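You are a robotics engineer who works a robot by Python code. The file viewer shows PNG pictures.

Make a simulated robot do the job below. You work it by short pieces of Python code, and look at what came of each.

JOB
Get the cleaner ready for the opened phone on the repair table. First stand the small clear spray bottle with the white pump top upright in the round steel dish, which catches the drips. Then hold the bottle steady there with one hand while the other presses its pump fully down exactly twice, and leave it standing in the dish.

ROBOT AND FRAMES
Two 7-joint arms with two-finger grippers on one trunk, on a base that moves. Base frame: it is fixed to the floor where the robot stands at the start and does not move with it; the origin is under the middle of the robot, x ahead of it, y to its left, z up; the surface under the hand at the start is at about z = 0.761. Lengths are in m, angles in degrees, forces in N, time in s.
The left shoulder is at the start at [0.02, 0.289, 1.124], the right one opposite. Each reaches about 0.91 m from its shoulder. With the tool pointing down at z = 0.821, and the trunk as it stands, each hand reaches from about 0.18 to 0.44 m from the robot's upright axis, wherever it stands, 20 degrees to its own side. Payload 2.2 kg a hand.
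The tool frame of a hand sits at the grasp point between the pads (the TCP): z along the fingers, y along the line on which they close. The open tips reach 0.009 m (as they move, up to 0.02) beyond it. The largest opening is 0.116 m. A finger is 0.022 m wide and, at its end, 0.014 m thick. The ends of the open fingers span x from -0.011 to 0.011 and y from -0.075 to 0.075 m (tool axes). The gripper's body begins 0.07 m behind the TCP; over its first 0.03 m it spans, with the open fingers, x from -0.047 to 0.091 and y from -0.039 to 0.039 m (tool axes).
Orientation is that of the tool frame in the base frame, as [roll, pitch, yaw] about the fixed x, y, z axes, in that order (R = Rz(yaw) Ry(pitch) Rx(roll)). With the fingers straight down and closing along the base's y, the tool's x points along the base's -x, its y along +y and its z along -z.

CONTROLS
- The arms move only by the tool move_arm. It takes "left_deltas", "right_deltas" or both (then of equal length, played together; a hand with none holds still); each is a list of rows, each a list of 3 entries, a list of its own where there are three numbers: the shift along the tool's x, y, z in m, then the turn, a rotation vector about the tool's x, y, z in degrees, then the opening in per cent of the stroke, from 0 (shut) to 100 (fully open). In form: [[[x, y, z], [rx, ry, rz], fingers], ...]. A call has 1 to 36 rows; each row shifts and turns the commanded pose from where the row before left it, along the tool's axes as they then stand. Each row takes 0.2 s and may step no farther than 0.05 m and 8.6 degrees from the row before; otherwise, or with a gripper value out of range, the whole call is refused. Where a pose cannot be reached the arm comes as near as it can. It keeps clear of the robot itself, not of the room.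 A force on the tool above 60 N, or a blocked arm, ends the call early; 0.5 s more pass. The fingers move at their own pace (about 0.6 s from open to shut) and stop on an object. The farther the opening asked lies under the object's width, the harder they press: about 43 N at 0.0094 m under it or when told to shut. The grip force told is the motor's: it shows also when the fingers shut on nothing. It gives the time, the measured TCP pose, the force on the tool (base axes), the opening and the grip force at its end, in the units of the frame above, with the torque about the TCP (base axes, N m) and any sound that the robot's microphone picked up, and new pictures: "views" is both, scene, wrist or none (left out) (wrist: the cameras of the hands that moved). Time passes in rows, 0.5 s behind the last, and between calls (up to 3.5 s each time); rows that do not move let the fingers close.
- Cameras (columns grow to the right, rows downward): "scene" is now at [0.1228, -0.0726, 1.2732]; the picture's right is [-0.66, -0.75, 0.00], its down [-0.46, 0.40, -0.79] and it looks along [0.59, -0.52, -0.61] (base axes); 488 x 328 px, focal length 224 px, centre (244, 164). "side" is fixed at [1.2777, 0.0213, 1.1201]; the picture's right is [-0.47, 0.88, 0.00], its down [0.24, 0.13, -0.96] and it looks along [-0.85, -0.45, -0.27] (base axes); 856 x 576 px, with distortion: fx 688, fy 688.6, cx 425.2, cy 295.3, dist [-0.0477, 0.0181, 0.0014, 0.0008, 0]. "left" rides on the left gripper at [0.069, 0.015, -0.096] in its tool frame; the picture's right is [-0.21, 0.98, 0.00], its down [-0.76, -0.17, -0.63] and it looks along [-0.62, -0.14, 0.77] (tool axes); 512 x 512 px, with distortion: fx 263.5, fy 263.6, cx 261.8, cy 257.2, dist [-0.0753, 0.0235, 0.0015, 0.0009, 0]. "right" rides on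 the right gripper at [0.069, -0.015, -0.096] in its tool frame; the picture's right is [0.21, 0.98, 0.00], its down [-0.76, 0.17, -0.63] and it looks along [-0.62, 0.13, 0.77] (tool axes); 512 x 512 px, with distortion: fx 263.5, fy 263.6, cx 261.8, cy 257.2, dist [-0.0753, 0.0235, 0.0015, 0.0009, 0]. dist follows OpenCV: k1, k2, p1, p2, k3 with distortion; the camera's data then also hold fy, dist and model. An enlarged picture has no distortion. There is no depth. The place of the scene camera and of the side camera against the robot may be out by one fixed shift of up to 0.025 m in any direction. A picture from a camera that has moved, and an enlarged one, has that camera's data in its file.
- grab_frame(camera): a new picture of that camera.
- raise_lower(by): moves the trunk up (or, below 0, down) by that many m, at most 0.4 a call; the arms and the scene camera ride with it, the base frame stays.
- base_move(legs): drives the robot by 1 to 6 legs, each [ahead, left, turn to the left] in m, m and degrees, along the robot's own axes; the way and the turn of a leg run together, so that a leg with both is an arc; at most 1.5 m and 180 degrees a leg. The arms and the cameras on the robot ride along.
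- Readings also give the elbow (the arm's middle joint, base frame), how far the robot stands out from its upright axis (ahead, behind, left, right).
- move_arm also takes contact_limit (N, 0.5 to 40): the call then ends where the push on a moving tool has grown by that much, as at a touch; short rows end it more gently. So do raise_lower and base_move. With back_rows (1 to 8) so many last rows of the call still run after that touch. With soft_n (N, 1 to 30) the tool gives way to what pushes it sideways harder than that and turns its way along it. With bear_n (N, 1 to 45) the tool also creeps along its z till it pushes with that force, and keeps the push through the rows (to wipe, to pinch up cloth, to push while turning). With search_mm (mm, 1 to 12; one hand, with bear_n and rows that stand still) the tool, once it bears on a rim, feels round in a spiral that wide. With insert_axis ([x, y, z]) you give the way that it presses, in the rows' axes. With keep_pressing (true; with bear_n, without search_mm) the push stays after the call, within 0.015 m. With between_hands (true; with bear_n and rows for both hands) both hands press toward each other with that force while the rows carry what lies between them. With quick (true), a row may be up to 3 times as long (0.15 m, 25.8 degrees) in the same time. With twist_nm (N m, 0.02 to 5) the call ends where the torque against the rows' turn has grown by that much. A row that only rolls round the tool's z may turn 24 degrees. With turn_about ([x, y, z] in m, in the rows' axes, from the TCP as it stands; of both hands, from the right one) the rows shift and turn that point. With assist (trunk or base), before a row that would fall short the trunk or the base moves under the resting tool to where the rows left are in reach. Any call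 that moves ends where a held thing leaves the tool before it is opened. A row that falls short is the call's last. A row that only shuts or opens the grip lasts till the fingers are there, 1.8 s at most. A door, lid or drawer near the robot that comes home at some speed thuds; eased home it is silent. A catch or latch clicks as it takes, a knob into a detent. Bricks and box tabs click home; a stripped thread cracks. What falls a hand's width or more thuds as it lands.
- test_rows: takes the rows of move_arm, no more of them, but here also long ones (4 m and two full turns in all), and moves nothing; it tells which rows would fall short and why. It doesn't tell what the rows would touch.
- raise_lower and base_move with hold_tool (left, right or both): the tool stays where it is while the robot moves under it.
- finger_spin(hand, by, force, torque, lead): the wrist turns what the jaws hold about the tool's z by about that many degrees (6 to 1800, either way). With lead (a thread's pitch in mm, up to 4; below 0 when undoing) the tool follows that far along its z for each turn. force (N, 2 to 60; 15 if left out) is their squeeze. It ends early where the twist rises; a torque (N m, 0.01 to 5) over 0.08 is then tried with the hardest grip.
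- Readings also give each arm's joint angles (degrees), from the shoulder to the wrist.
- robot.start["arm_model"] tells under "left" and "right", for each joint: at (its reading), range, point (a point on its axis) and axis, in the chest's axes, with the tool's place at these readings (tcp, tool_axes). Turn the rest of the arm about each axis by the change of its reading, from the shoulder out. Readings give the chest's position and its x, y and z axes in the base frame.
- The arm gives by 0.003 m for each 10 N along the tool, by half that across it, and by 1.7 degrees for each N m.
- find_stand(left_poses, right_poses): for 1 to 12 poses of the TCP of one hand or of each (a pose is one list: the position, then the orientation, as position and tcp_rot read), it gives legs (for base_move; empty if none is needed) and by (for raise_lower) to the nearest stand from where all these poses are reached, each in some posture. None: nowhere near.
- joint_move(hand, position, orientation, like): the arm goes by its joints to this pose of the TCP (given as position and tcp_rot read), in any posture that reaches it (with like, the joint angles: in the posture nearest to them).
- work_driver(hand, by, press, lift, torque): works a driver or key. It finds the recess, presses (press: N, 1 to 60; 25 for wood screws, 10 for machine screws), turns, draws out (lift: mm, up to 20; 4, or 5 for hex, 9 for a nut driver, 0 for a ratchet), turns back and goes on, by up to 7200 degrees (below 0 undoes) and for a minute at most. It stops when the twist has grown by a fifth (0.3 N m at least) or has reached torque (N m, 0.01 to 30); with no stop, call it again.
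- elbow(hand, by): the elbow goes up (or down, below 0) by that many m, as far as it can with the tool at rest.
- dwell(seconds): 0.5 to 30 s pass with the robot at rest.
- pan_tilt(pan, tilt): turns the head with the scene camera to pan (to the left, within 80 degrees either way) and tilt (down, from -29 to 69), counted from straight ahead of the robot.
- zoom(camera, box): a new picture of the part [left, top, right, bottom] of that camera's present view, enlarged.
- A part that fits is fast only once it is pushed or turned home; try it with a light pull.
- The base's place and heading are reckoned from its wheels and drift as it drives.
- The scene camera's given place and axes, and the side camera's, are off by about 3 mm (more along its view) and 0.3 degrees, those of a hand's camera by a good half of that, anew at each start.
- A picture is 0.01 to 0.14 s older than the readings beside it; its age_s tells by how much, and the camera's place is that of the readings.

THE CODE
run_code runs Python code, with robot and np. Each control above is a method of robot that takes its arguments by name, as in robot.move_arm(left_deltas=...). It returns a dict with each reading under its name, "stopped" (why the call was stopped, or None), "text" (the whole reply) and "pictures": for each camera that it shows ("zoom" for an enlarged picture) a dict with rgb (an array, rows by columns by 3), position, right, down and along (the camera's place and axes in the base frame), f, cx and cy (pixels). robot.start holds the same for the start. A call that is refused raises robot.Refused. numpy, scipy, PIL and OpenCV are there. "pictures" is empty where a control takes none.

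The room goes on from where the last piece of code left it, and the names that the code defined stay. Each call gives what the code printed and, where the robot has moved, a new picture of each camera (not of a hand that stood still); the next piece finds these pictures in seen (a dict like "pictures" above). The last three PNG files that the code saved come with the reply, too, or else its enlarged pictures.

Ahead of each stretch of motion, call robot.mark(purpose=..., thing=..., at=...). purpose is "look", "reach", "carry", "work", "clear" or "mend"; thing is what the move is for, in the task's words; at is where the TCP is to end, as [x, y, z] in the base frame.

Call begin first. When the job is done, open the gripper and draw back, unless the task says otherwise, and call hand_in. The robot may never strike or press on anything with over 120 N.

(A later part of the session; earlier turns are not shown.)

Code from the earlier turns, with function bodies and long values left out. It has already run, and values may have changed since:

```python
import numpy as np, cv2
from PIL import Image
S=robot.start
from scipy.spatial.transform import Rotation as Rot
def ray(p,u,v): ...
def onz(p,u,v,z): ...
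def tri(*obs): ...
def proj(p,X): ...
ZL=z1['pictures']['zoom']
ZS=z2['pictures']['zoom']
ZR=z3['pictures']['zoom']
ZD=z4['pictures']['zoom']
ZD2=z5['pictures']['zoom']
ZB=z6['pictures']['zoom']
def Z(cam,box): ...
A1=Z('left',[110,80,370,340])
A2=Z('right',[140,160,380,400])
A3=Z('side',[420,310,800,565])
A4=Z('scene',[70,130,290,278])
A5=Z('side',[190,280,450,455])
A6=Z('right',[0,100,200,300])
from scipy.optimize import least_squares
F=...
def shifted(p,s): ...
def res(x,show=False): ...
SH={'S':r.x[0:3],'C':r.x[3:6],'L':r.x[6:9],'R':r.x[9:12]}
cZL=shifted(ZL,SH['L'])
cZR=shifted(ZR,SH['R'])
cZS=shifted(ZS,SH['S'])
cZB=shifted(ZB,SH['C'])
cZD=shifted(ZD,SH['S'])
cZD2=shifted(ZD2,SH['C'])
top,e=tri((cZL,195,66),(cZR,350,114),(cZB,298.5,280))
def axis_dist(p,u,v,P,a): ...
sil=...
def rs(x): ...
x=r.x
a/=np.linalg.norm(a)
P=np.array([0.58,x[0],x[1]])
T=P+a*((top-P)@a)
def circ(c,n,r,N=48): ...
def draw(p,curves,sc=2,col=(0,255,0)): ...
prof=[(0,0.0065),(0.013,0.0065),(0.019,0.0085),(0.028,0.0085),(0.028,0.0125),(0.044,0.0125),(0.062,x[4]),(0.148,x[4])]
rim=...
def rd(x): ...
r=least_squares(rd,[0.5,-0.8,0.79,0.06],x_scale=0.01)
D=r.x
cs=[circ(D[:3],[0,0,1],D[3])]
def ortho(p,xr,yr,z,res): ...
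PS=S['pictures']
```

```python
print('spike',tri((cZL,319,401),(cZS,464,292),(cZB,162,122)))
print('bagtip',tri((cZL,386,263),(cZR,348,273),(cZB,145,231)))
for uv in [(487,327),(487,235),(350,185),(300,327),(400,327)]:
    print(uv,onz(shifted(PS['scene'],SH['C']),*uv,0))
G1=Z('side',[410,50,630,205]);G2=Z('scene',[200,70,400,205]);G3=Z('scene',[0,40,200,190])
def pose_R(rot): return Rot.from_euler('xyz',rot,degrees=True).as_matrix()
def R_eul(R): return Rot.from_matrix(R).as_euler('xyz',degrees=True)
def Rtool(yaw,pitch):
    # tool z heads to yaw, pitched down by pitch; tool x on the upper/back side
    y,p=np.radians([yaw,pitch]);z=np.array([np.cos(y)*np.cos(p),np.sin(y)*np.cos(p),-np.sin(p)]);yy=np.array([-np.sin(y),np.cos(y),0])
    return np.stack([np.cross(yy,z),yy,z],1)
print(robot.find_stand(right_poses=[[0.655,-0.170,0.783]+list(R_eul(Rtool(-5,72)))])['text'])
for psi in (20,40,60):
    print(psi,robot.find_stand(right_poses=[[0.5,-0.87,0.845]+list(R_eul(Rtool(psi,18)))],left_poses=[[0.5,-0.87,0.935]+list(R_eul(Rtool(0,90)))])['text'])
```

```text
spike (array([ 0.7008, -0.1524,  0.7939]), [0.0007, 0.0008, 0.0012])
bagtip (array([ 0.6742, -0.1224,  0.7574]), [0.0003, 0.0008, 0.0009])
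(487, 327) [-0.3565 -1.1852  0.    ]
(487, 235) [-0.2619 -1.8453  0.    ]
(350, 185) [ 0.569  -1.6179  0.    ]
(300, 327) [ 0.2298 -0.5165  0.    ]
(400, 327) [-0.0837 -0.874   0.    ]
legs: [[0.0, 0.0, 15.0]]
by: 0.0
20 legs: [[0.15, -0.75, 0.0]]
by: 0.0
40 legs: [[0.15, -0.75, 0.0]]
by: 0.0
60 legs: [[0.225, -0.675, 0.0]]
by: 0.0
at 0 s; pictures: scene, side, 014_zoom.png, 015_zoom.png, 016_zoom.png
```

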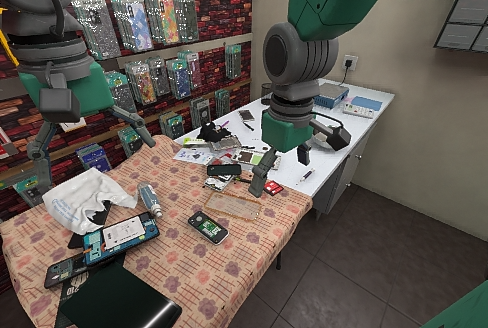

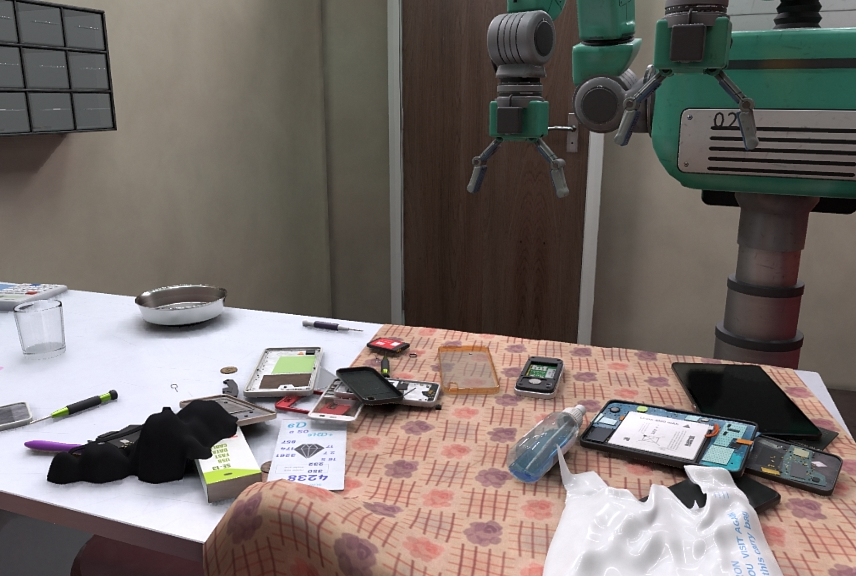

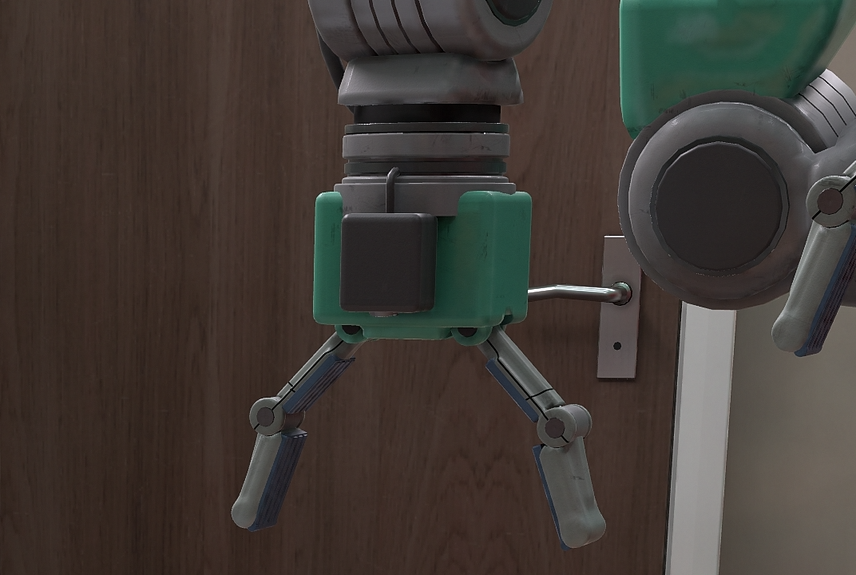

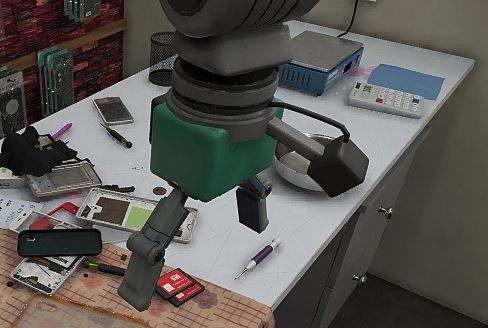

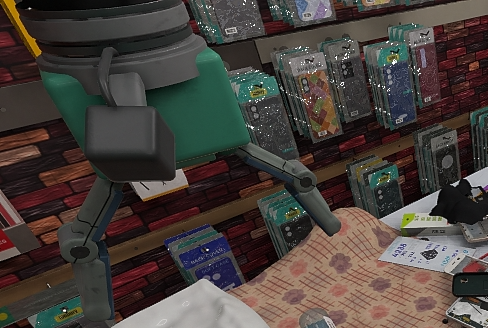

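```python
from scipy.spatial.transform import Slerp
from scipy.interpolate import CubicSpline, PchipInterpolator
CMD={h:(np.array(S[h+'_position']),pose_R(S[h+'_tcp_rot'])) for h in ('left','right')}
def rows_from(start,poses,grips):
    p,R=start;out=[]
    if np.isscalar(grips): grips=[grips]*len(poses)
    for (q,Q),g in zip(poses,grips):
        out.append([[float(v) for v in R.T@(q-p)],[float(v) for v in Rot.from_matrix(R.T@Q).as_rotvec(degrees=True)],float(g)]);p,R=q,Q
    return out
def ease(t): return t*t*(3-2*t)
def bez(pts,t):
    pts=[np.array(p,float) for p in pts]
    while len(pts)>1: pts=[(1-t)*a+t*b for a,b in zip(pts[:-1],pts[1:])]
    return pts[0]
def path(start,end,n,ctrl=(),e=ease):
    sl=Slerp([0,1],Rot.from_matrix([start[1],end[1]]))
    return [(bez([start[0],*ctrl,end[0]],e(i/n)),sl(min(1,e(i/n))).as_matrix()) for i in range(1,n+1)]
def mx(rows): return round(max(np.linalg.norm(r[0]) for r in rows),4),round(max(np.linalg.norm(r[1]) for r in rows),2)
Rg=Rtool(-5,72)
Bc=T+a*0.077
Pg=Bc-Rg[:,2]*0.006
Ppre=Pg-Rg[:,2]*0.075
print(Bc,Pg,Ppre)
n=16
rr=rows_from(CMD['right'],path(CMD['right'],(Ppre,Rg),n,[Ppre-Rg[:,2]*0.13+np.array([-0.03,-0.03,0])]),np.linspace(100,50,n+1)[1:])
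PL=np.array([0.44,0.03,1.0755])
lr=rows_from(CMD['left'],path(CMD['left'],(PL,CMD['left'][1]),n),np.linspace(100,0,n+1)[1:])
print(mx(rr),mx(lr))
print(robot.test_rows(right_deltas=rr+[[[0,0,0.075],[0,0,0],50]])['text'])
print(robot.test_rows(right_deltas=rr+[[[0,0,0.075],[0,0,0],50]],left_deltas=lr+[[[0,0,0],[0,0,0],0]])['text'])
AM=S['arm_model']
def fk(h,q,chest=None):
    m=AM[h];R=np.eye(3);t=np.zeros(3);pts=[]
    for i in range(7):
        p=np.array(m['point'][i]);ax=np.array(m['axis'][i]);pts.append(R@p+t)
        Ri=Rot.from_rotvec(ax/np.linalg.norm(ax)*np.radians(q[i]-m['at'][i])).as_matrix()
        t=t+R@(p-Ri@p);R=R@Ri
    return R@np.array(m['tcp'])+t,R@np.array(m['tool_axes']).T,np.array(pts)
C0=np.array(S['chest position'])
def ik(h,p,R,q0,C=C0):
    lo,hi=np.array(AM[h]['range']).T
    def f(q):
        a_,B,_=fk(h,q);return np.r_[(a_+C-p)*100,Rot.from_matrix(B.T@R).as_rotvec()*20,(q-q0)*0.002]
    r=least_squares(f,np.clip(q0,lo+.01,hi-.01),bounds=(lo,hi));return r.x,np.abs(r.fun[:6]).max()
q=np.array(S['right_joint angles'])
for p,R in path(CMD['right'],(Pg,Rg),8):
    q,e=ik('right',p,R,q);print(q.round(),round(e,3),fk('right',q)[2][3]+C0)
```

```text
[ 0.6554 -0.1701  0.777 ] [ 0.6536 -0.17    0.7827] [ 0.6305 -0.1679  0.854 ]
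(np.float64(0.0377), np.float64(1.74)) (np.float64(0.0118), np.float64(0.0))
every row is in reach
every row is in reach
[164.   0.  -9. 134.   5. -29. -13.] 0.0 [ 0.1504 -0.2954  1.4662]
[157.  -1.  -5. 130.   8. -25. -10.] 0.0 [ 0.1884 -0.2859  1.4493]
[149.  -3.  -2. 123.  10. -21.  -7.] 0.0 [ 0.2356 -0.268   1.4195]
[139.  -7.   0. 113.  13. -18.  -4.] 0.0 [ 0.2801 -0.2432  1.378 ]
[130. -11.   0. 100.  15. -17.  -1.] 0.0 [ 0.3148 -0.216   1.329 ]
[121. -15.  -2.  88.  16. -18.   3.] 0.0 [ 0.3377 -0.1927  1.279 ]
[114. -18.  -5.  77.  16. -20.   6.] 0.0 [ 0.3499 -0.1782  1.2382]
[111. -19.  -6.  73.  17. -21.   8.] 0.0 [ 0.3537 -0.1734  1.2211]
at 0 s; pictures: scene, side
```

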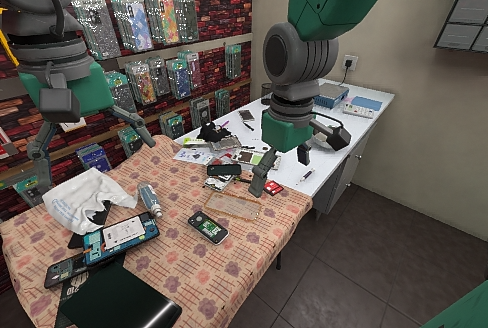

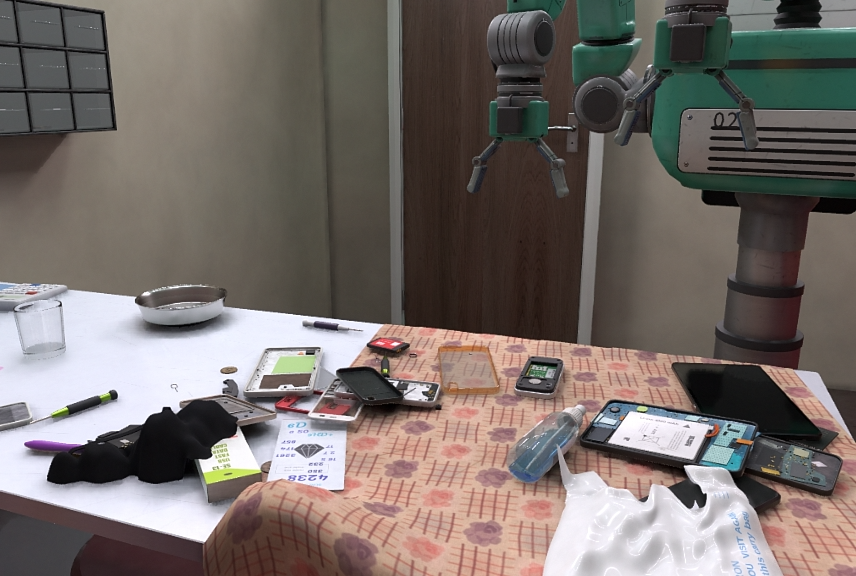

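```python
W1=Z('left',[312,20,512,420]);W2=Z('right',[362,200,512,512])
q=np.array(S['left_joint angles'])
for p,R in path(CMD['left'],(np.array([0.47,0.04,1.0755]),CMD['left'][1]),3):
    q,e=ik('left',p,R,q);print(q.round(),round(e,3),fk('left',q)[2][3]+C0)
# carry pose relative to base
for psi in (20,35):
    Pc=np.array([0.47,-0.17,0.93])
    poses=[(Ppre,Rg),(Pg,Rg),(Ppre,Rg),(Pc,Rtool(psi,18)),(np.array([0.5,-0.12,0.845]),Rtool(psi,18))]
    print(robot.test_rows(right_deltas=rows_from(CMD['right'],poses,30),left_deltas=rows_from(CMD['left'],[(np.array([0.47,0.04,1.0755]),CMD['left'][1])]*5,0))['text'])
    q=np.array([111,-19,-6,73,17,-21,8.])
    for p,R in path((Pg,Rg),poses[3],4)+[poses[4]]:
        q,e=ik('right',p,R,q);print(q.round(),round(e,3),fk('right',q)[2][3]+C0)
```

```text
[ 114.    0.   84.   77.  115.   90. -105.] 0.0 [0.3538 0.2582 1.2708]
[ 115.   10.   83.   86.  115.   90. -105.] 0.0 [0.3525 0.3214 1.2732]
[ 115.   15.   83.   90.  114.   90. -106.] 0.0 [0.3479 0.3538 1.2726]
every row is in reach
[119. -16.   1.  90.  14.  -3.   4.] 0.0 [ 0.3408 -0.1874  1.2688]
[129. -10.   8. 116.   3.  33.   4.] 0.001 [ 0.3182 -0.2183  1.3247]
[131.  -9.   8. 134.  -5.  67.   1.] 0.001 [ 0.312  -0.2267  1.3363]
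[129.  -9.   7. 140.  -9.  83.  -1.] 0.0 [ 0.3167 -0.2266  1.3298]
[115. -14.  10. 125.  -2.  83.  -4.] 0.0 [ 0.3527 -0.194   1.2442]
every row is in reach
[119. -13.   3.  90.  12.  -3.   2.] 0.0 [ 0.3446 -0.2032  1.2705]
[127.  -1.  11. 116.  -6.  32.  -2.] 0.001 [ 0.3283 -0.2759  1.3215]
[129.   7.   9. 132. -24.  61. -10.] 0.001 [ 0.3208 -0.3303  1.3289]
[128.  10.   6. 137. -34.  72. -15.] 0.0 [ 0.3203 -0.3505  1.3245]
[113.   4.  12. 123. -28.  74. -17.] 0.0 [ 0.3679 -0.3058  1.2373]
at 0 s; pictures: scene, side, 025_zoom.png, 026_zoom.png
```

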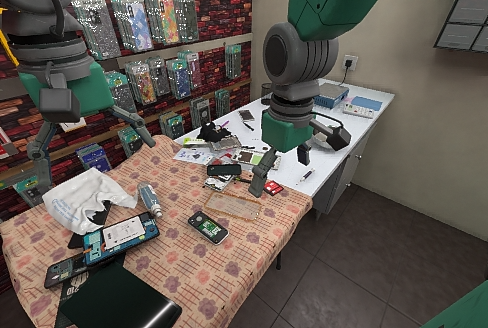

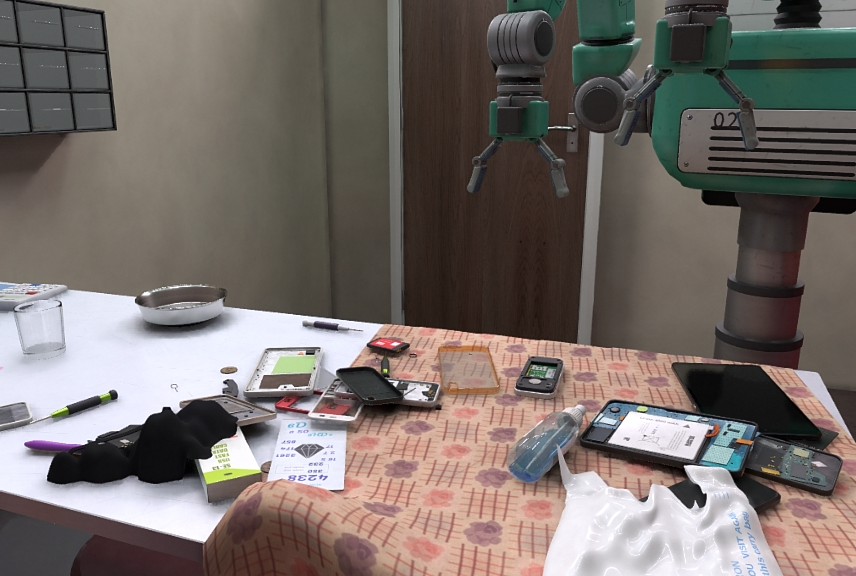

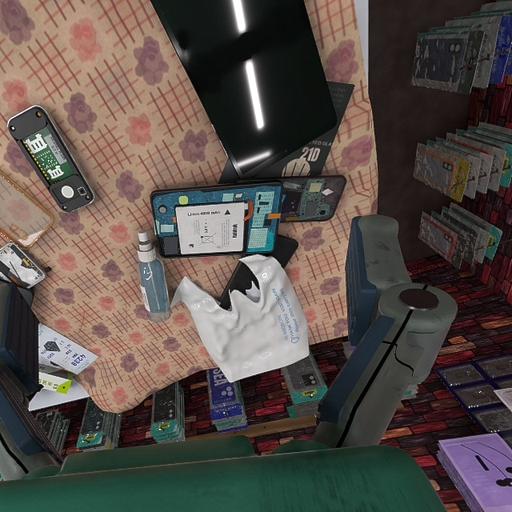

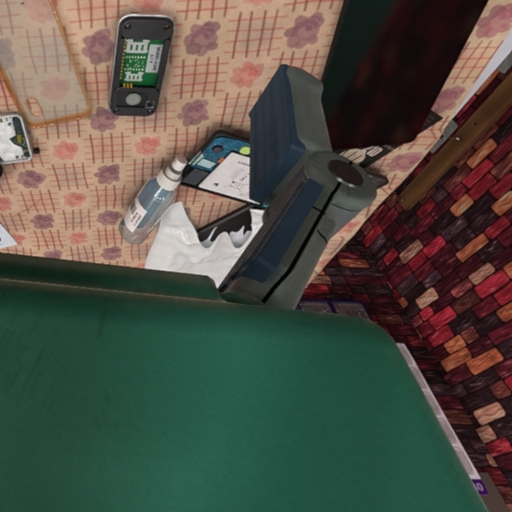

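```python
def go(right=None,left=None,rg=None,lg=None,**kw):
    args={}
    if right is not None: args['right_deltas']=rows_from(CMD['right'],right,rg)
    if left is not None: args['left_deltas']=rows_from(CMD['left'],left,lg)
    r=robot.move_arm(**args,**kw)
    if right is not None: CMD['right']=right[-1]
    if left is not None: CMD['left']=left[-1]
    print(r['text']);return r
n=15
PL=np.array([0.47,0.04,1.0755])
robot.mark(purpose='reach',thing='spray bottle',at=[float(v) for v in Pg])
lp=path(CMD['left'],(PL,CMD['left'][1]),10);lp+= [lp[-1]]*(n-10)
r=go(right=path(CMD['right'],(Ppre,Rg),n,[Ppre-Rg[:,2]*0.11+np.array([-0.03,-0.03,0])]),rg=np.linspace(100,52,n+1)[1:],left=lp,lg=np.r_[np.linspace(100,0,11)[1:],np.zeros(n-10)])
```

```text
time: 4.2
left_position: [0.4684, 0.0402, 1.076]
left_tcp_rot: [179.9, -0.2, 180.0]
left_ft_force: [-0.1, -0.7, 0.1]
left_wrist_torque: [-0.01, 0.01, -0.02]
left_finger_gap: 0.0
left_finger_force: 31.4
left_joint angles: [115.5, 15.5, 83.3, 91.6, 114.4, 89.9, -105.4]
left_elbow: [0.3458, 0.3555, 1.2748]
right_position: [0.6285, -0.1652, 0.8564]
right_tcp_rot: [-180.0, 18.0, 175.4]
right_ft_force: [0.8, 0.1, -0.2]
right_wrist_torque: [-0.05, 0.01, 0.01]
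right_finger_gap: 0.0583
right_finger_force: 0.1
right_joint angles: [125.0, -17.9, -0.6, 85.0, 11.5, -21.9, 10.7]
right_elbow: [0.3234, -0.1767, 1.2968]
left joints allow a turn about the tool's z of: [70.0, -310.0]
right joints allow a turn about the tool's z of: [10.0, -240.0]
trunk travel left (down, up): [-0.267, 0.223]
robot x, y, heading: [0.0005, -0.0002, 0.2]
stands out: [0.65, 0.274, 0.422, 0.36]
chest position: [0.0047, 0.0008, 1.1229]
chest axes: [[1.0, 0.0, -0.0047], [0.0, 1.0, -0.0003], [0.0047, 0.0003, 1.0]]
head pan, tilt: [-41.3, 37.7]
at 4 s; pictures: scene, right, left, side
```

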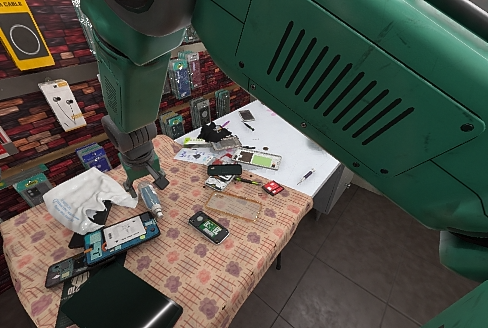

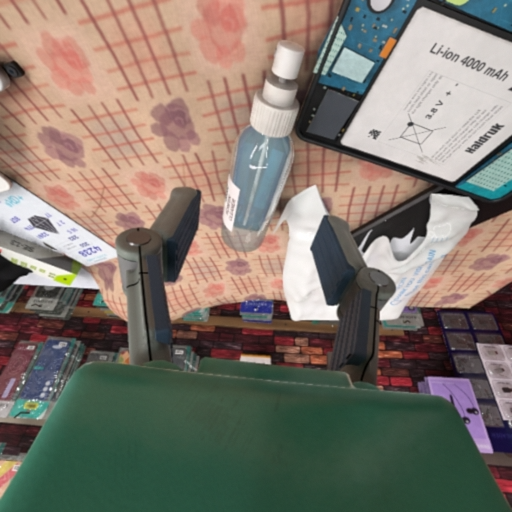

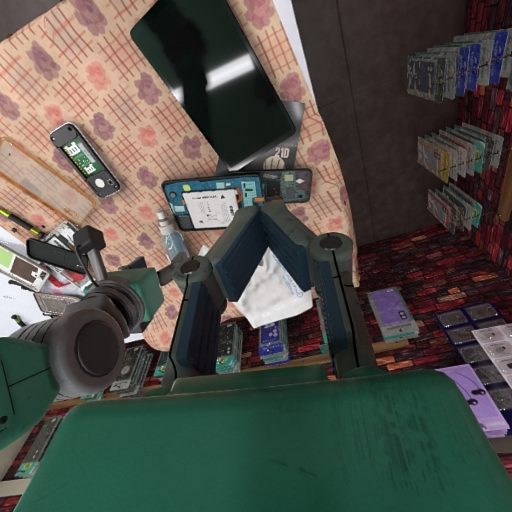

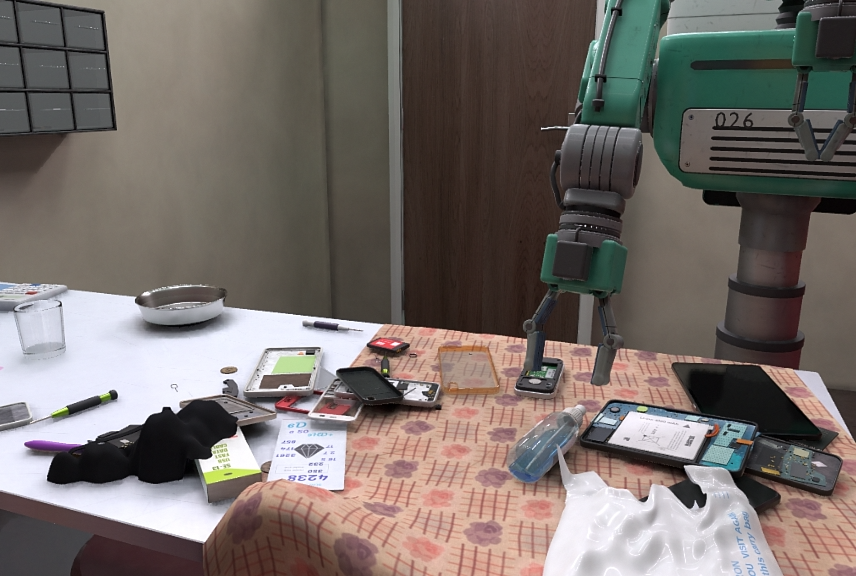

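```python
def sync(r,hands=('left','right')):
    for h in hands: CMD[h]=(np.array(r[h+'_position']),pose_R(r[h+'_tcp_rot']))
sync(r)
H1=Z('right',[130,25,400,295]);H2=Z('side',[740,75,856,175]);H3=Z('left',[170,170,360,360])
prof=[(0,0.007),(0.0125,0.007),(0.018,0.009),(0.025,0.009),(0.025,0.013),(0.040,0.013),(0.056,0.02),(0.147,0.02)]
cs=[circ(T+a*s,a,rr) for s,rr in prof]
def box(p,R,xs,ys,z): return np.array([p+R@np.array([x,y,z]) for x,y in [(xs[0],ys[0]),(xs[1],ys[0]),(xs[1],ys[1]),(xs[0],ys[1]),(xs[0],ys[0])]])
fb=[box(*P_,(-.011,.011),ys,0.019) for P_ in (CMD['right'],(Pg,Rg)) for ys in ((0.029,0.043),(-0.029,-0.043))]
Image.fromarray(draw(H1,cs+fb)).save('a.png')
pl,Rl=CMD['left']
Image.fromarray(draw(shifted(H2,SH['S']),[box(pl,Rl,(-.011,.011),(-.014,.014),z) for z in (0,0.015)],1)).save('b.png')
Image.fromarray(draw(H3,[box(pl,Rl,(-.011,.011),(-.014,.014),z) for z in (0.015,)],2)).save('c.png')
```

```text
at 4 s; pictures: a.png, b.png, c.png
```

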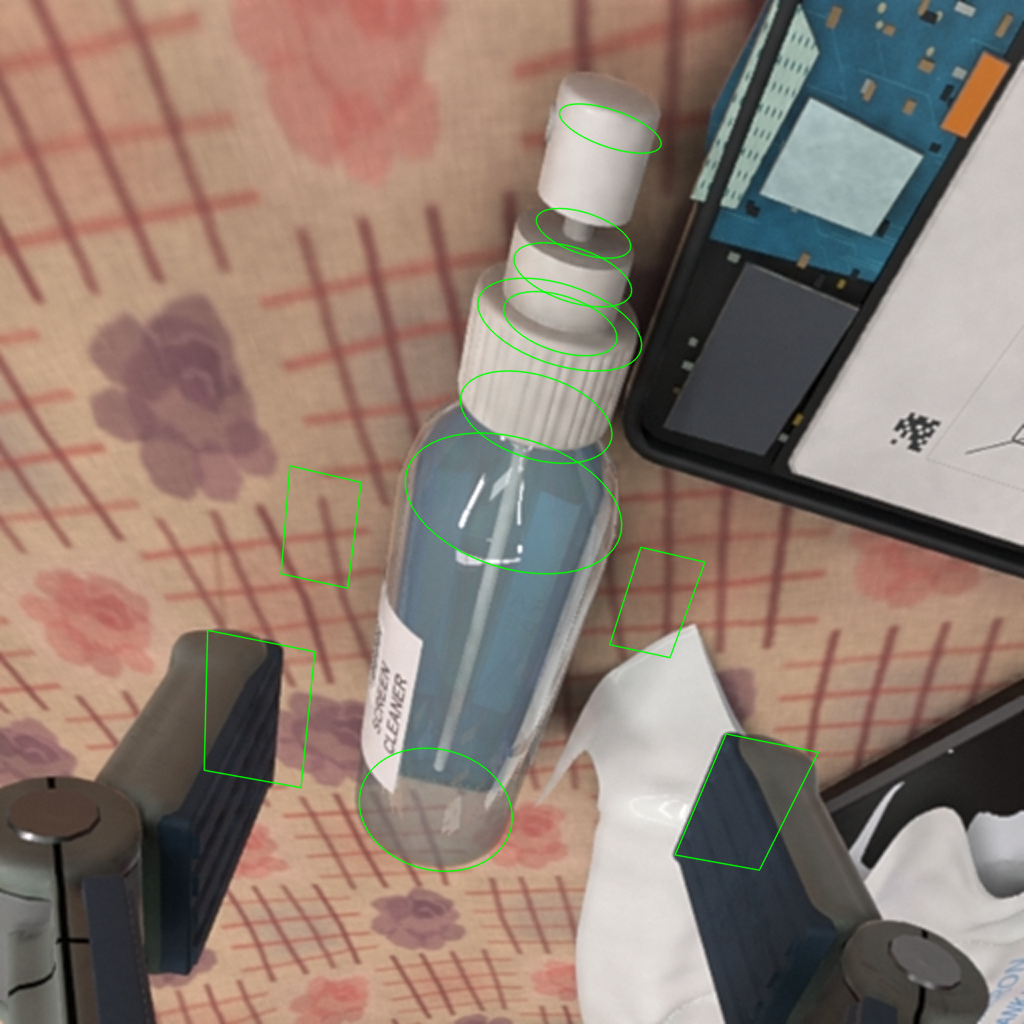

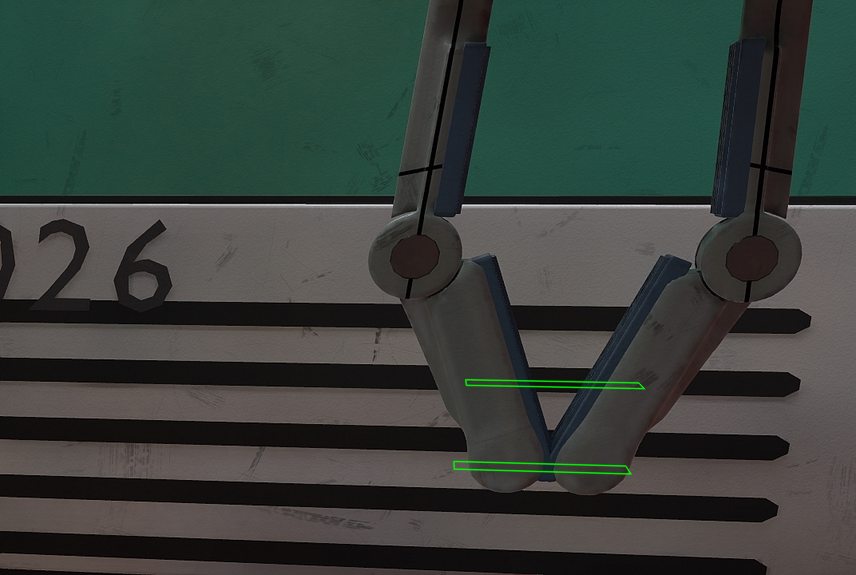

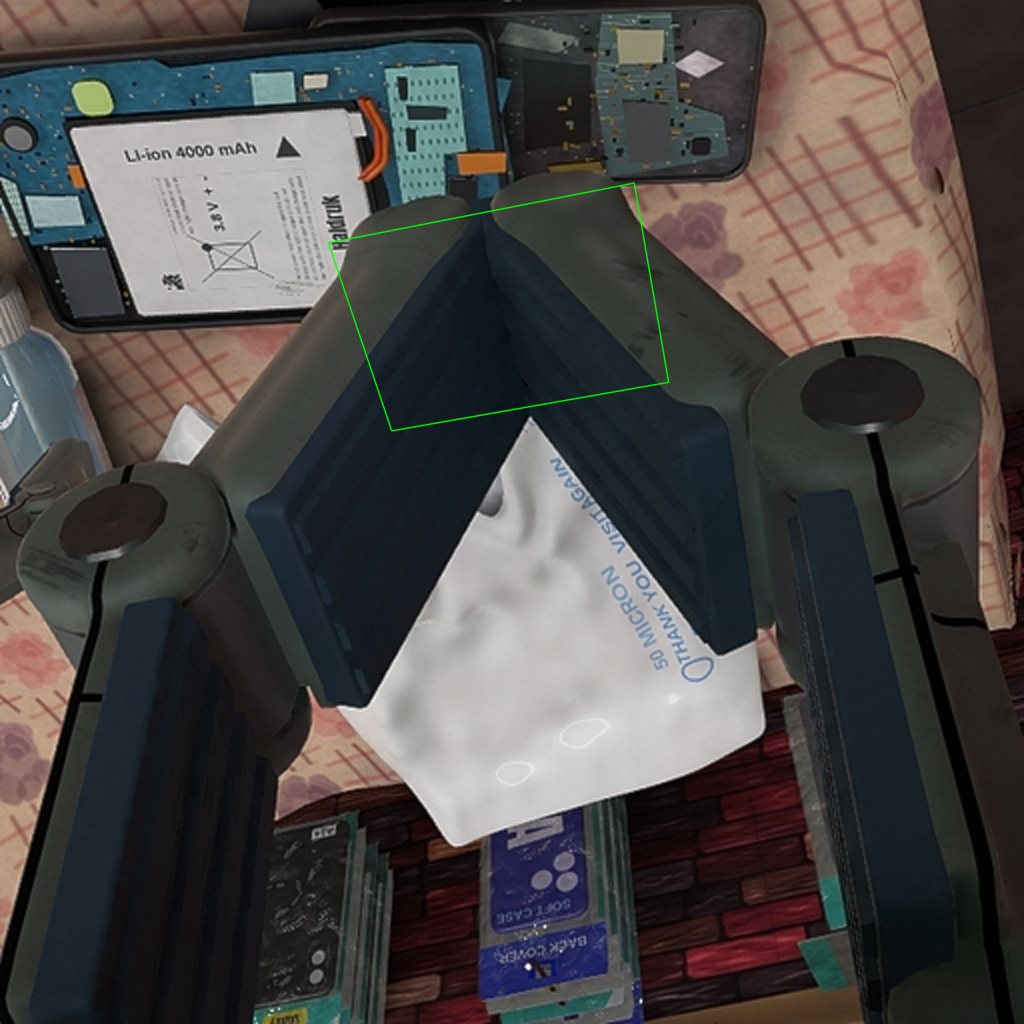

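```python
Wf={'qr':[0.6158,-0.103,0.7721],'orange':[0.5715,-0.1178,0.7743],'tube':[0.7206,-0.1757,0.7701],'bagtip':[0.6742,-0.1224,0.7574],'top':[0.5787,-0.1634,0.7751],'blk':[0.6143,-0.3252,0.761],'diam':[0.771,-0.3969,0.7638]}
ob=[('qr',H1,916/2,432/2),('orange',H1,975/2,94/2),('tube',H1,439/2,769/2),('bagtip',H1,694/2,624/2),('top',H1,610/2,99/2),('blk',seen['right'],14,69),('diam',seen['right'],42,223)]
def rg_(s): return np.concatenate([np.cross(np.array(Wf[k])-ray(p,u,v)[0]-s,ray(p,u,v)[1]) for k,p,u,v in ob])
rr_=least_squares(rg_,np.zeros(3),x_scale=0.01);print(rr_.x,np.linalg.norm(rr_.fun.reshape(-1,3),axis=1))
H4=Z('side',[490,270,670,400])
pr,Rr=CMD['right']
Image.fromarray(draw(shifted(H4,SH['S']),[box(pr,Rr,(-.011,.011),ys,0.019) for ys in ((0.029,0.043),(-0.029,-0.043))],1.5)).save('a.png')
```

```text
[0.0022 0.0003 0.    ] [0.0005 0.0004 0.0013 0.0004 0.0006 0.0005 0.0016]
at 4 s; pictures: a.png
```

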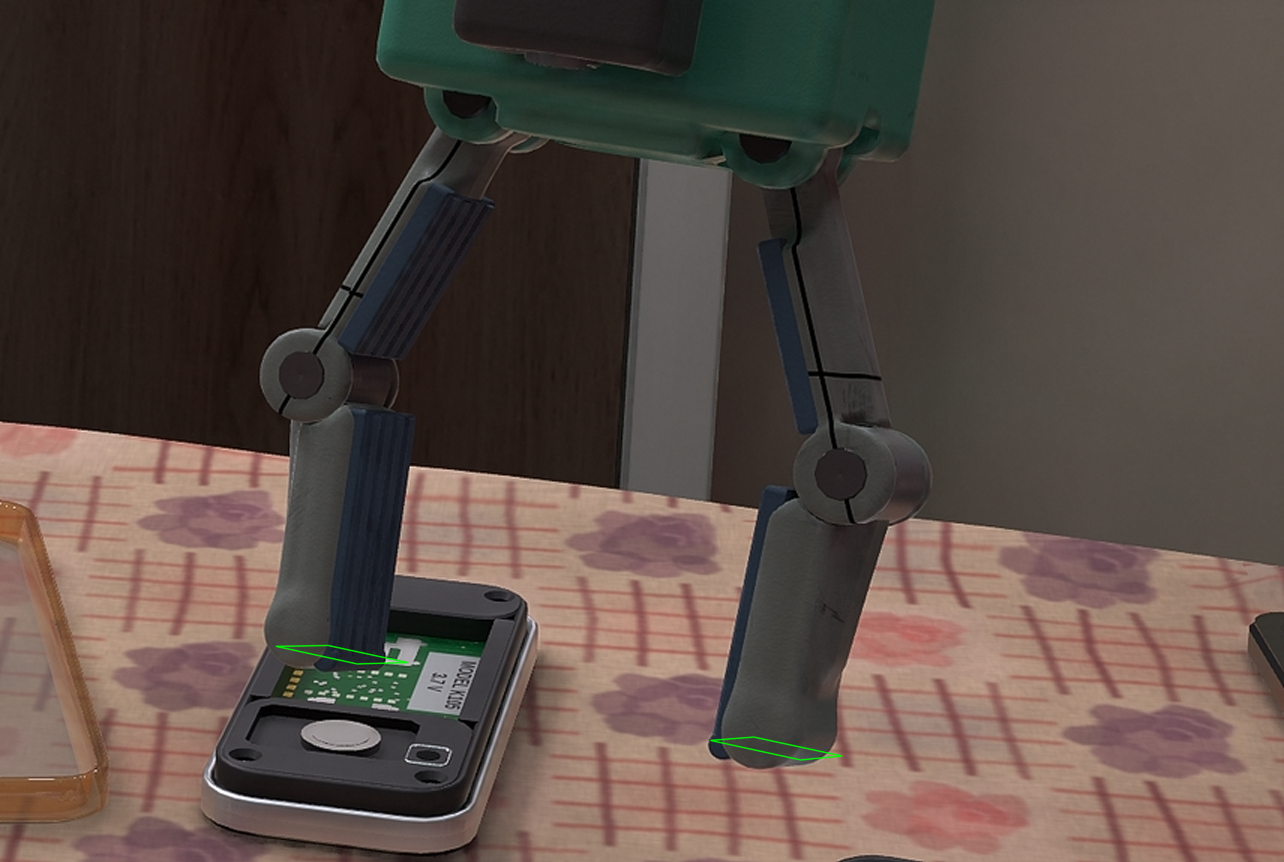

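```python
Pg2=Pg+np.array([-0.002,0.0,0.0008])
robot.mark(purpose='reach',thing='spray bottle',at=[float(v) for v in Pg2])
pp=path(CMD['right'],(Pg2,Rg),7);pp+=[pp[-1]]*3
r=go(right=pp,rg=[50,48,48,48,48,48,48,48,28,28]);sync(r,['right'])
H1=Z('right',[130,0,430,300]);H4=Z('side',[470,370,670,505])
```

```text
time: 6.8
left_position: [0.4668, 0.041, 1.0764]
left_tcp_rot: [179.9, -0.2, 180.0]
left_ft_force: [0.5, -0.5, -0.5]
left_mean force: [0.0, -0.09, -0.36]
left_wrist_torque: [-0.03, 0.0, -0.01]
left_finger_gap: 0.0
left_finger_force: 31.7
left_joint angles: [115.5, 15.5, 83.3, 91.6, 114.5, 90.0, -105.4]
left_elbow: [0.3458, 0.3555, 1.2748]
right_position: [0.6515, -0.1724, 0.7836]
right_tcp_rot: [-179.8, 17.9, 174.6]
right_ft_force: [-0.2, 0.8, 3.8]
right_mean force: [-0.43, 0.93, 2.04]
right_wrist_torque: [0.07, 0.0, -0.01]
right_finger_gap: 0.0347
right_finger_force: 18.0
right_joint angles: [112.9, -17.7, -4.1, 75.2, 11.1, -20.2, 12.0]
right_elbow: [0.3543, -0.1804, 1.23]
right joints allow a turn about the tool's z of: [40.0, -230.0]
trunk travel left (down, up): [-0.267, 0.223]
robot x, y, heading: [0.0005, -0.0002, 0.2]
stands out: [0.673, 0.274, 0.422, 0.36]
chest position: [0.0046, 0.0012, 1.1229]
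chest axes: [[1.0, 0.0, -0.0046], [0.0, 1.0, -0.0007], [0.0046, 0.0007, 1.0]]
head pan, tilt: [-41.3, 37.7]
at 7 s; pictures: scene, right, side, 037_zoom.png, 038_zoom.png
```

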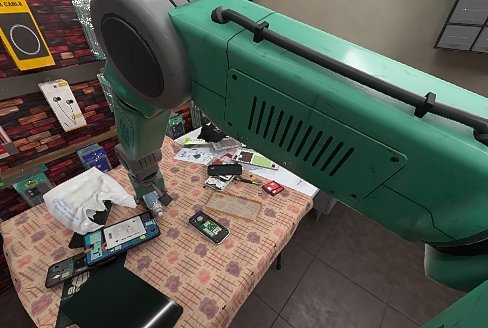

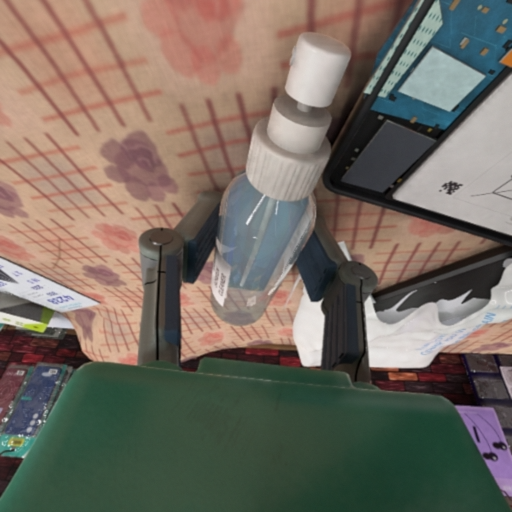

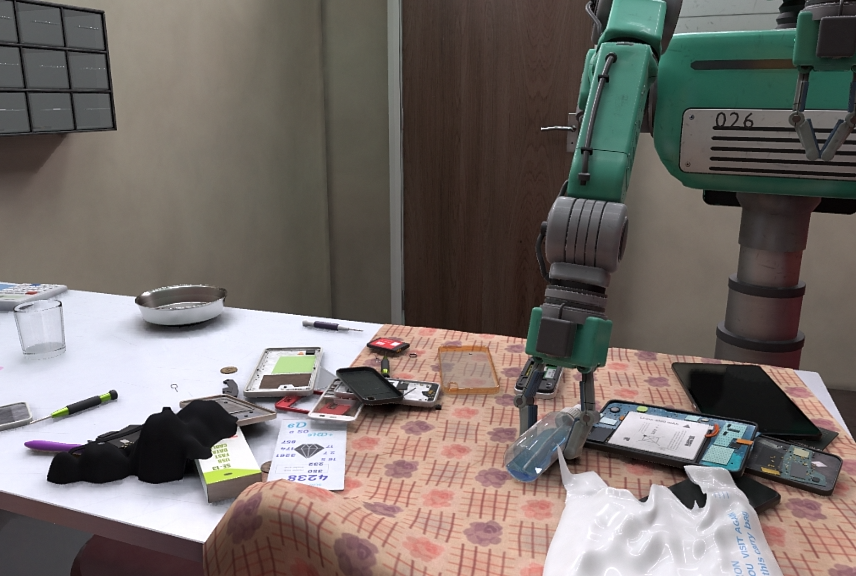

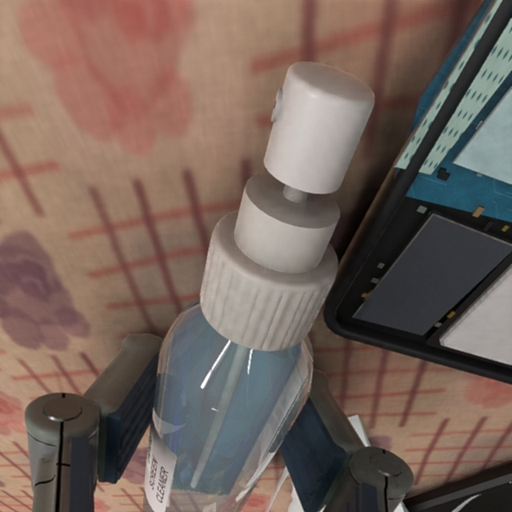

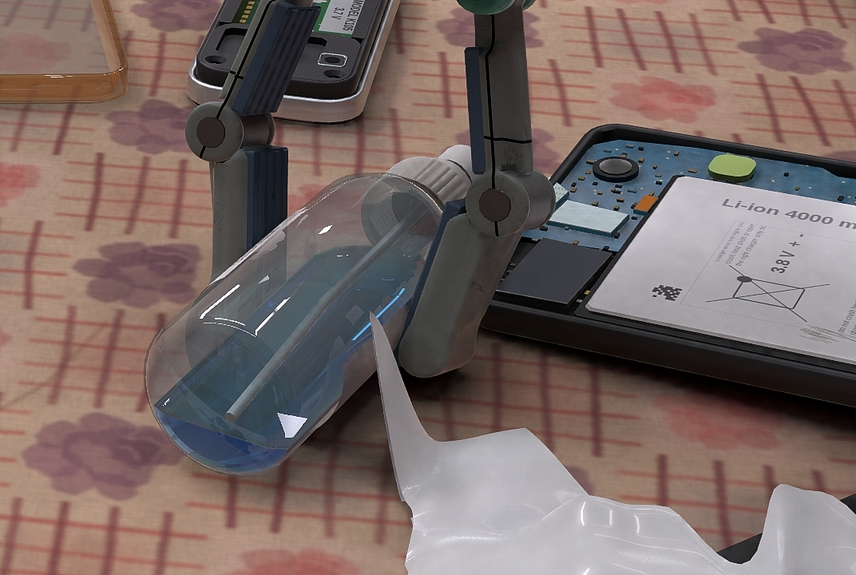

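```python
Pc=np.array([0.48,-0.15,0.925]);Rc=Rtool(35,19)
pp=[];n=22
sl=Slerp([0,1],Rot.from_matrix([CMD['right'][1],Rc]))
p0=CMD['right'][0]
for i in range(1,n+1):
    t=i/n
    pp.append((bez([p0,p0+[-0.01,-0.005,0.14],Pc+[0.08,0,0.01],Pc],ease(t)),sl(ease(np.clip((t-0.2)/0.8,0,1))).as_matrix()))
pp=[CMD['right']]+pp
rows=rows_from(CMD['right'],pp,25);print(mx(rows));tt=robot.test_rows(right_deltas=rows)['text'];print(tt)
if 'every row' in tt:
    robot.mark(purpose='carry',thing='spray bottle',at=[float(v) for v in Pc])
    r=go(right=pp,rg=25);sync(r)
```

```text
(np.float64(0.0167), np.float64(5.6))
every row is in reach
time: 12.8
left_position: [0.4682, 0.0394, 1.0763]
left_tcp_rot: [179.9, -0.2, 180.0]
left_ft_force: [-0.2, -0.6, -0.2]
left_wrist_torque: [0.03, -0.05, -0.03]
left_finger_gap: 0.0
left_finger_force: 31.4
left_joint angles: [115.5, 15.5, 83.3, 91.5, 114.4, 90.0, -105.5]
left_elbow: [0.3458, 0.3555, 1.2748]
right_position: [0.4801, -0.1508, 0.9227]
right_tcp_rot: [179.9, 70.9, -144.8]
right_ft_force: [-0.3, 0.6, -0.3]
right_wrist_torque: [0.02, 0.01, 0.02]
right_finger_gap: 0.0345
right_finger_force: 25.7
right_joint angles: [128.0, 9.7, 10.3, 135.5, -29.9, 69.1, -16.6]
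right_elbow: [0.324, -0.3455, 1.3198]
right joints allow a turn about the tool's z of: [320.0, -70.0]
trunk travel left (down, up): [-0.267, 0.223]
robot x, y, heading: [0.0005, -0.0002, 0.2]
stands out: [0.516, 0.274, 0.42, 0.407]
chest position: [0.0054, 0.0003, 1.1236]
chest axes: [[1.0, 0.0, -0.0043], [0.0, 1.0, 0.0007], [0.0043, -0.0007, 1.0]]
head pan, tilt: [-41.3, 37.7]
at 13 s; pictures: scene, right, side
```

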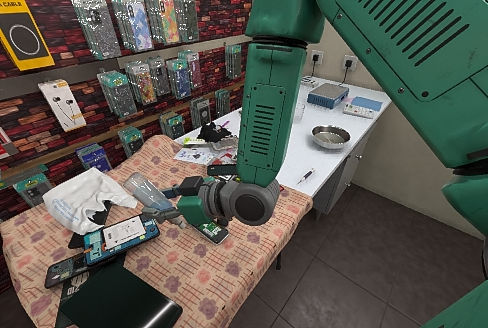

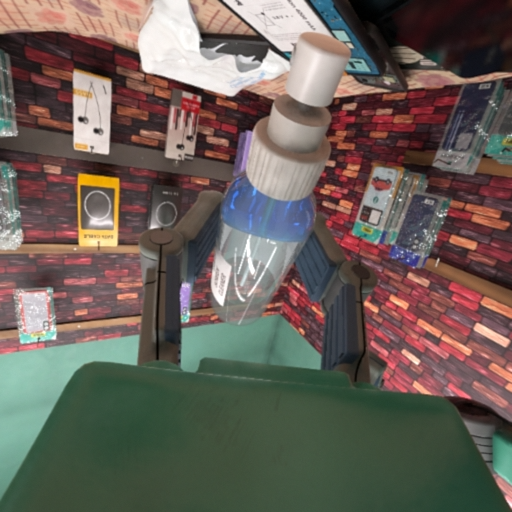

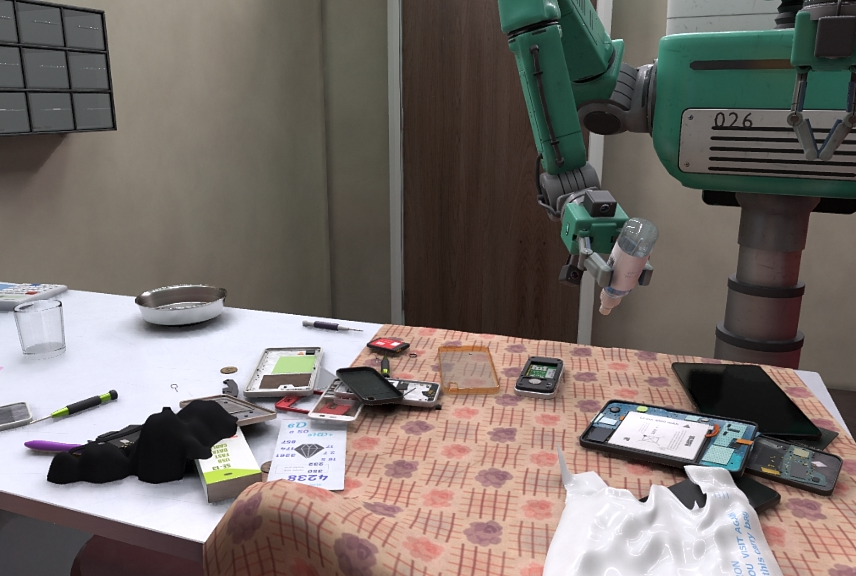

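```python
K1=Z('right',[110,20,430,340]);K2=Z('side',[530,200,720,328]);K3=Z('scene',[110,160,214,230])
K4=Z('scene',[300,115,364,158]);K5=Z('left',[0,100,200,300])
Image.fromarray(np.hstack([draw(K1,[],2),draw(K5,[],2)])).save('a.png')
Image.fromarray(K2['rgb']).save('b.png')
Image.fromarray(np.vstack([draw(K3,[],2),draw(shifted(K4,SH['C']),[circ(D[:3],[0,0,1],D[3])],2)])).save('c.png')
```

```text
at 13 s; pictures: b.png, c.png
```

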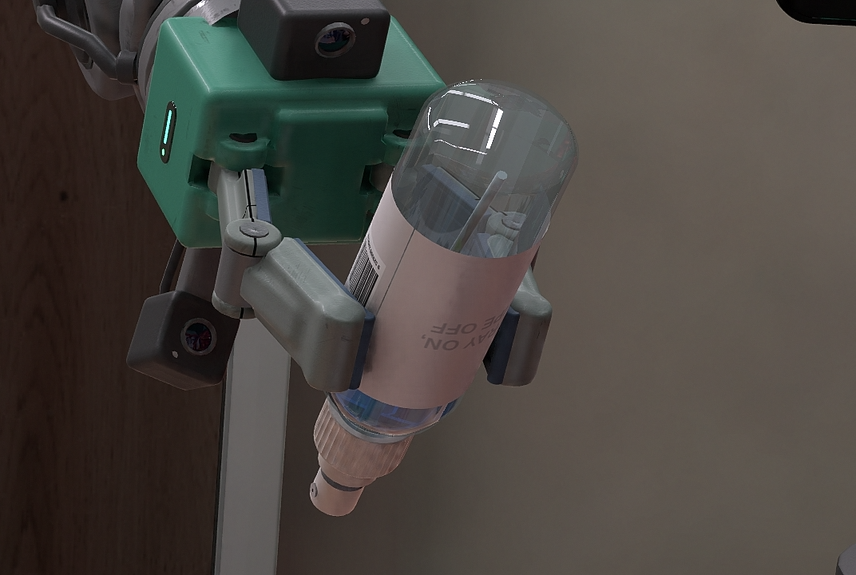

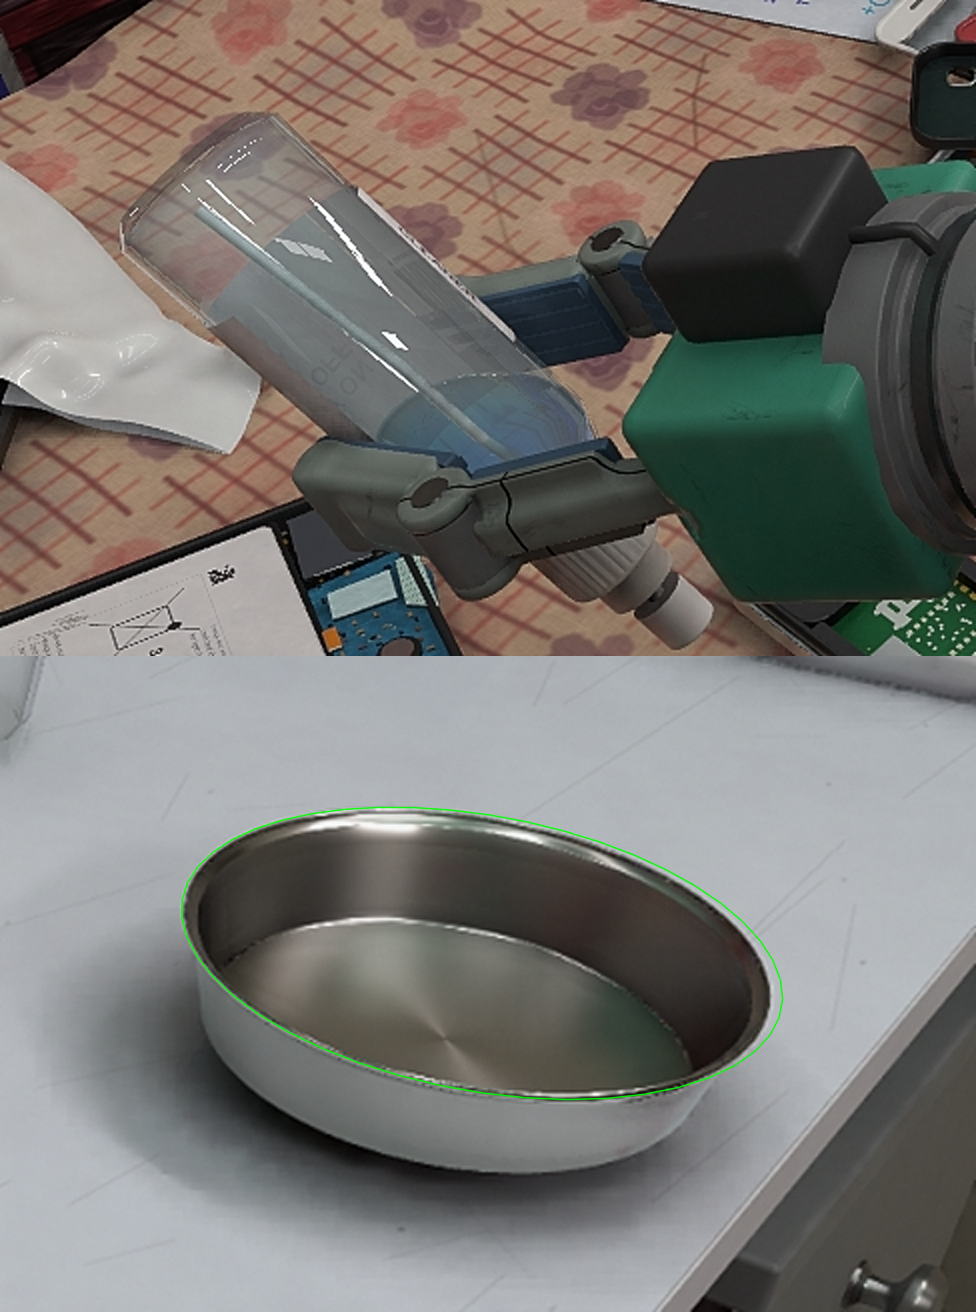

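```python
pr,Rr=CMD['right']
cK2=shifted(K2,SH['S']);cK3=shifted(K3,SH['C']);cK4=shifted(K4,SH['C'])
RB=0.0198
sil=[(cK2,389,191,0),(cK2,346,280,0),(cK2,537,247,0),(cK2,476,377,0),(cK2,420,118,0),(cK2,572,172,0),(cK2,360,497,1),(cK2,318,470,1),
     (cK3,358/2,188/2,0),(cK3,500/2,323/2,0),(cK3,214/2,334/2,0),(cK3,325/2,433/2,0),(cK3,290/2,125/2,0),(cK3,135/2,262/2,0),(cK3,700/2,590/2,1),(cK3,655/2,633/2,1)]
def rs(x):
    P=pr+Rr@np.array([0,x[0],x[1]]);u=Rr@np.array([1,x[2],x[3]]);u/=np.linalg.norm(u)
    return [axis_dist(*s[:3],P,u)-x[4+s[3]] for s in sil]
f=least_squares(rs,[0,0.007,0,-0.3,0.02,0.007],x_scale=0.01);print(f.x,f.fun,np.degrees(np.arctan(f.x[2:4])))
x=f.x;U_t=np.array([1,x[2],x[3]]);U_t/=np.linalg.norm(U_t);B_t=np.array([0,x[0],x[1]])
def bottle_curves(top,u): return [circ(top-u*s,u,rr) for s,rr in prof]
top_w=pr+Rr@(B_t+U_t*0.077)
cs=bottle_curves(top_w,Rr@U_t)
Image.fromarray(draw(shifted(K1,Rr@np.array([0,0.0012,0])),cs,2)).save('a.png')
Image.fromarray(np.vstack([draw(cK2,cs,1),cv2.resize(draw(cK3,cs,2),(856,575))])).save('b.png')
rim=[(cZD,105,258),(cZD,768,203),(cZD,520,144),(cZD,330,314),(cZD,200,194),(cZD,680,155),(cZD,600,286),(cZD,700,256),(cZD,170,298)]+[(cK4,u/2,(v-656)/2) for u,v in [(181,912),(390,808),(773,995),(590,1100),(300,1040),(640,858),(240,836),(720,1070)]]
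f=least_squares(rd,[0.5,-0.87,0.79,0.075],x_scale=0.01);print(f.x,f.fun);D=f.x
o,d=ray(cK4,445/2,(1040-656)/2);t=(D[:2]-o[:2])@d[:2]/(d[:2]@d[:2]);print('floor centre',o+t*d)
```

```text
[-0.0004  0.007  -0.063  -0.2117  0.0198  0.0068] [-0.0001  0.0008 -0.0003  0.0004  0.0001 -0.0007 -0.0003  0.0002 -0.0002
 -0.0003  0.0002  0.0008 -0.0004 -0.0003  0.      0.0001] [ -3.6062 -11.9548]
[ 0.4992 -0.8717  0.799   0.0761] [ 0.     -0.0014  0.0005 -0.0003 -0.0008 -0.0011 -0.0004 -0.0012 -0.0006
  0.0005  0.0002 -0.0007  0.0017  0.0016  0.001   0.0002  0.0007]
floor centre [ 0.4996 -0.8714  0.7684]
at 13 s; pictures: a.png, b.png
```

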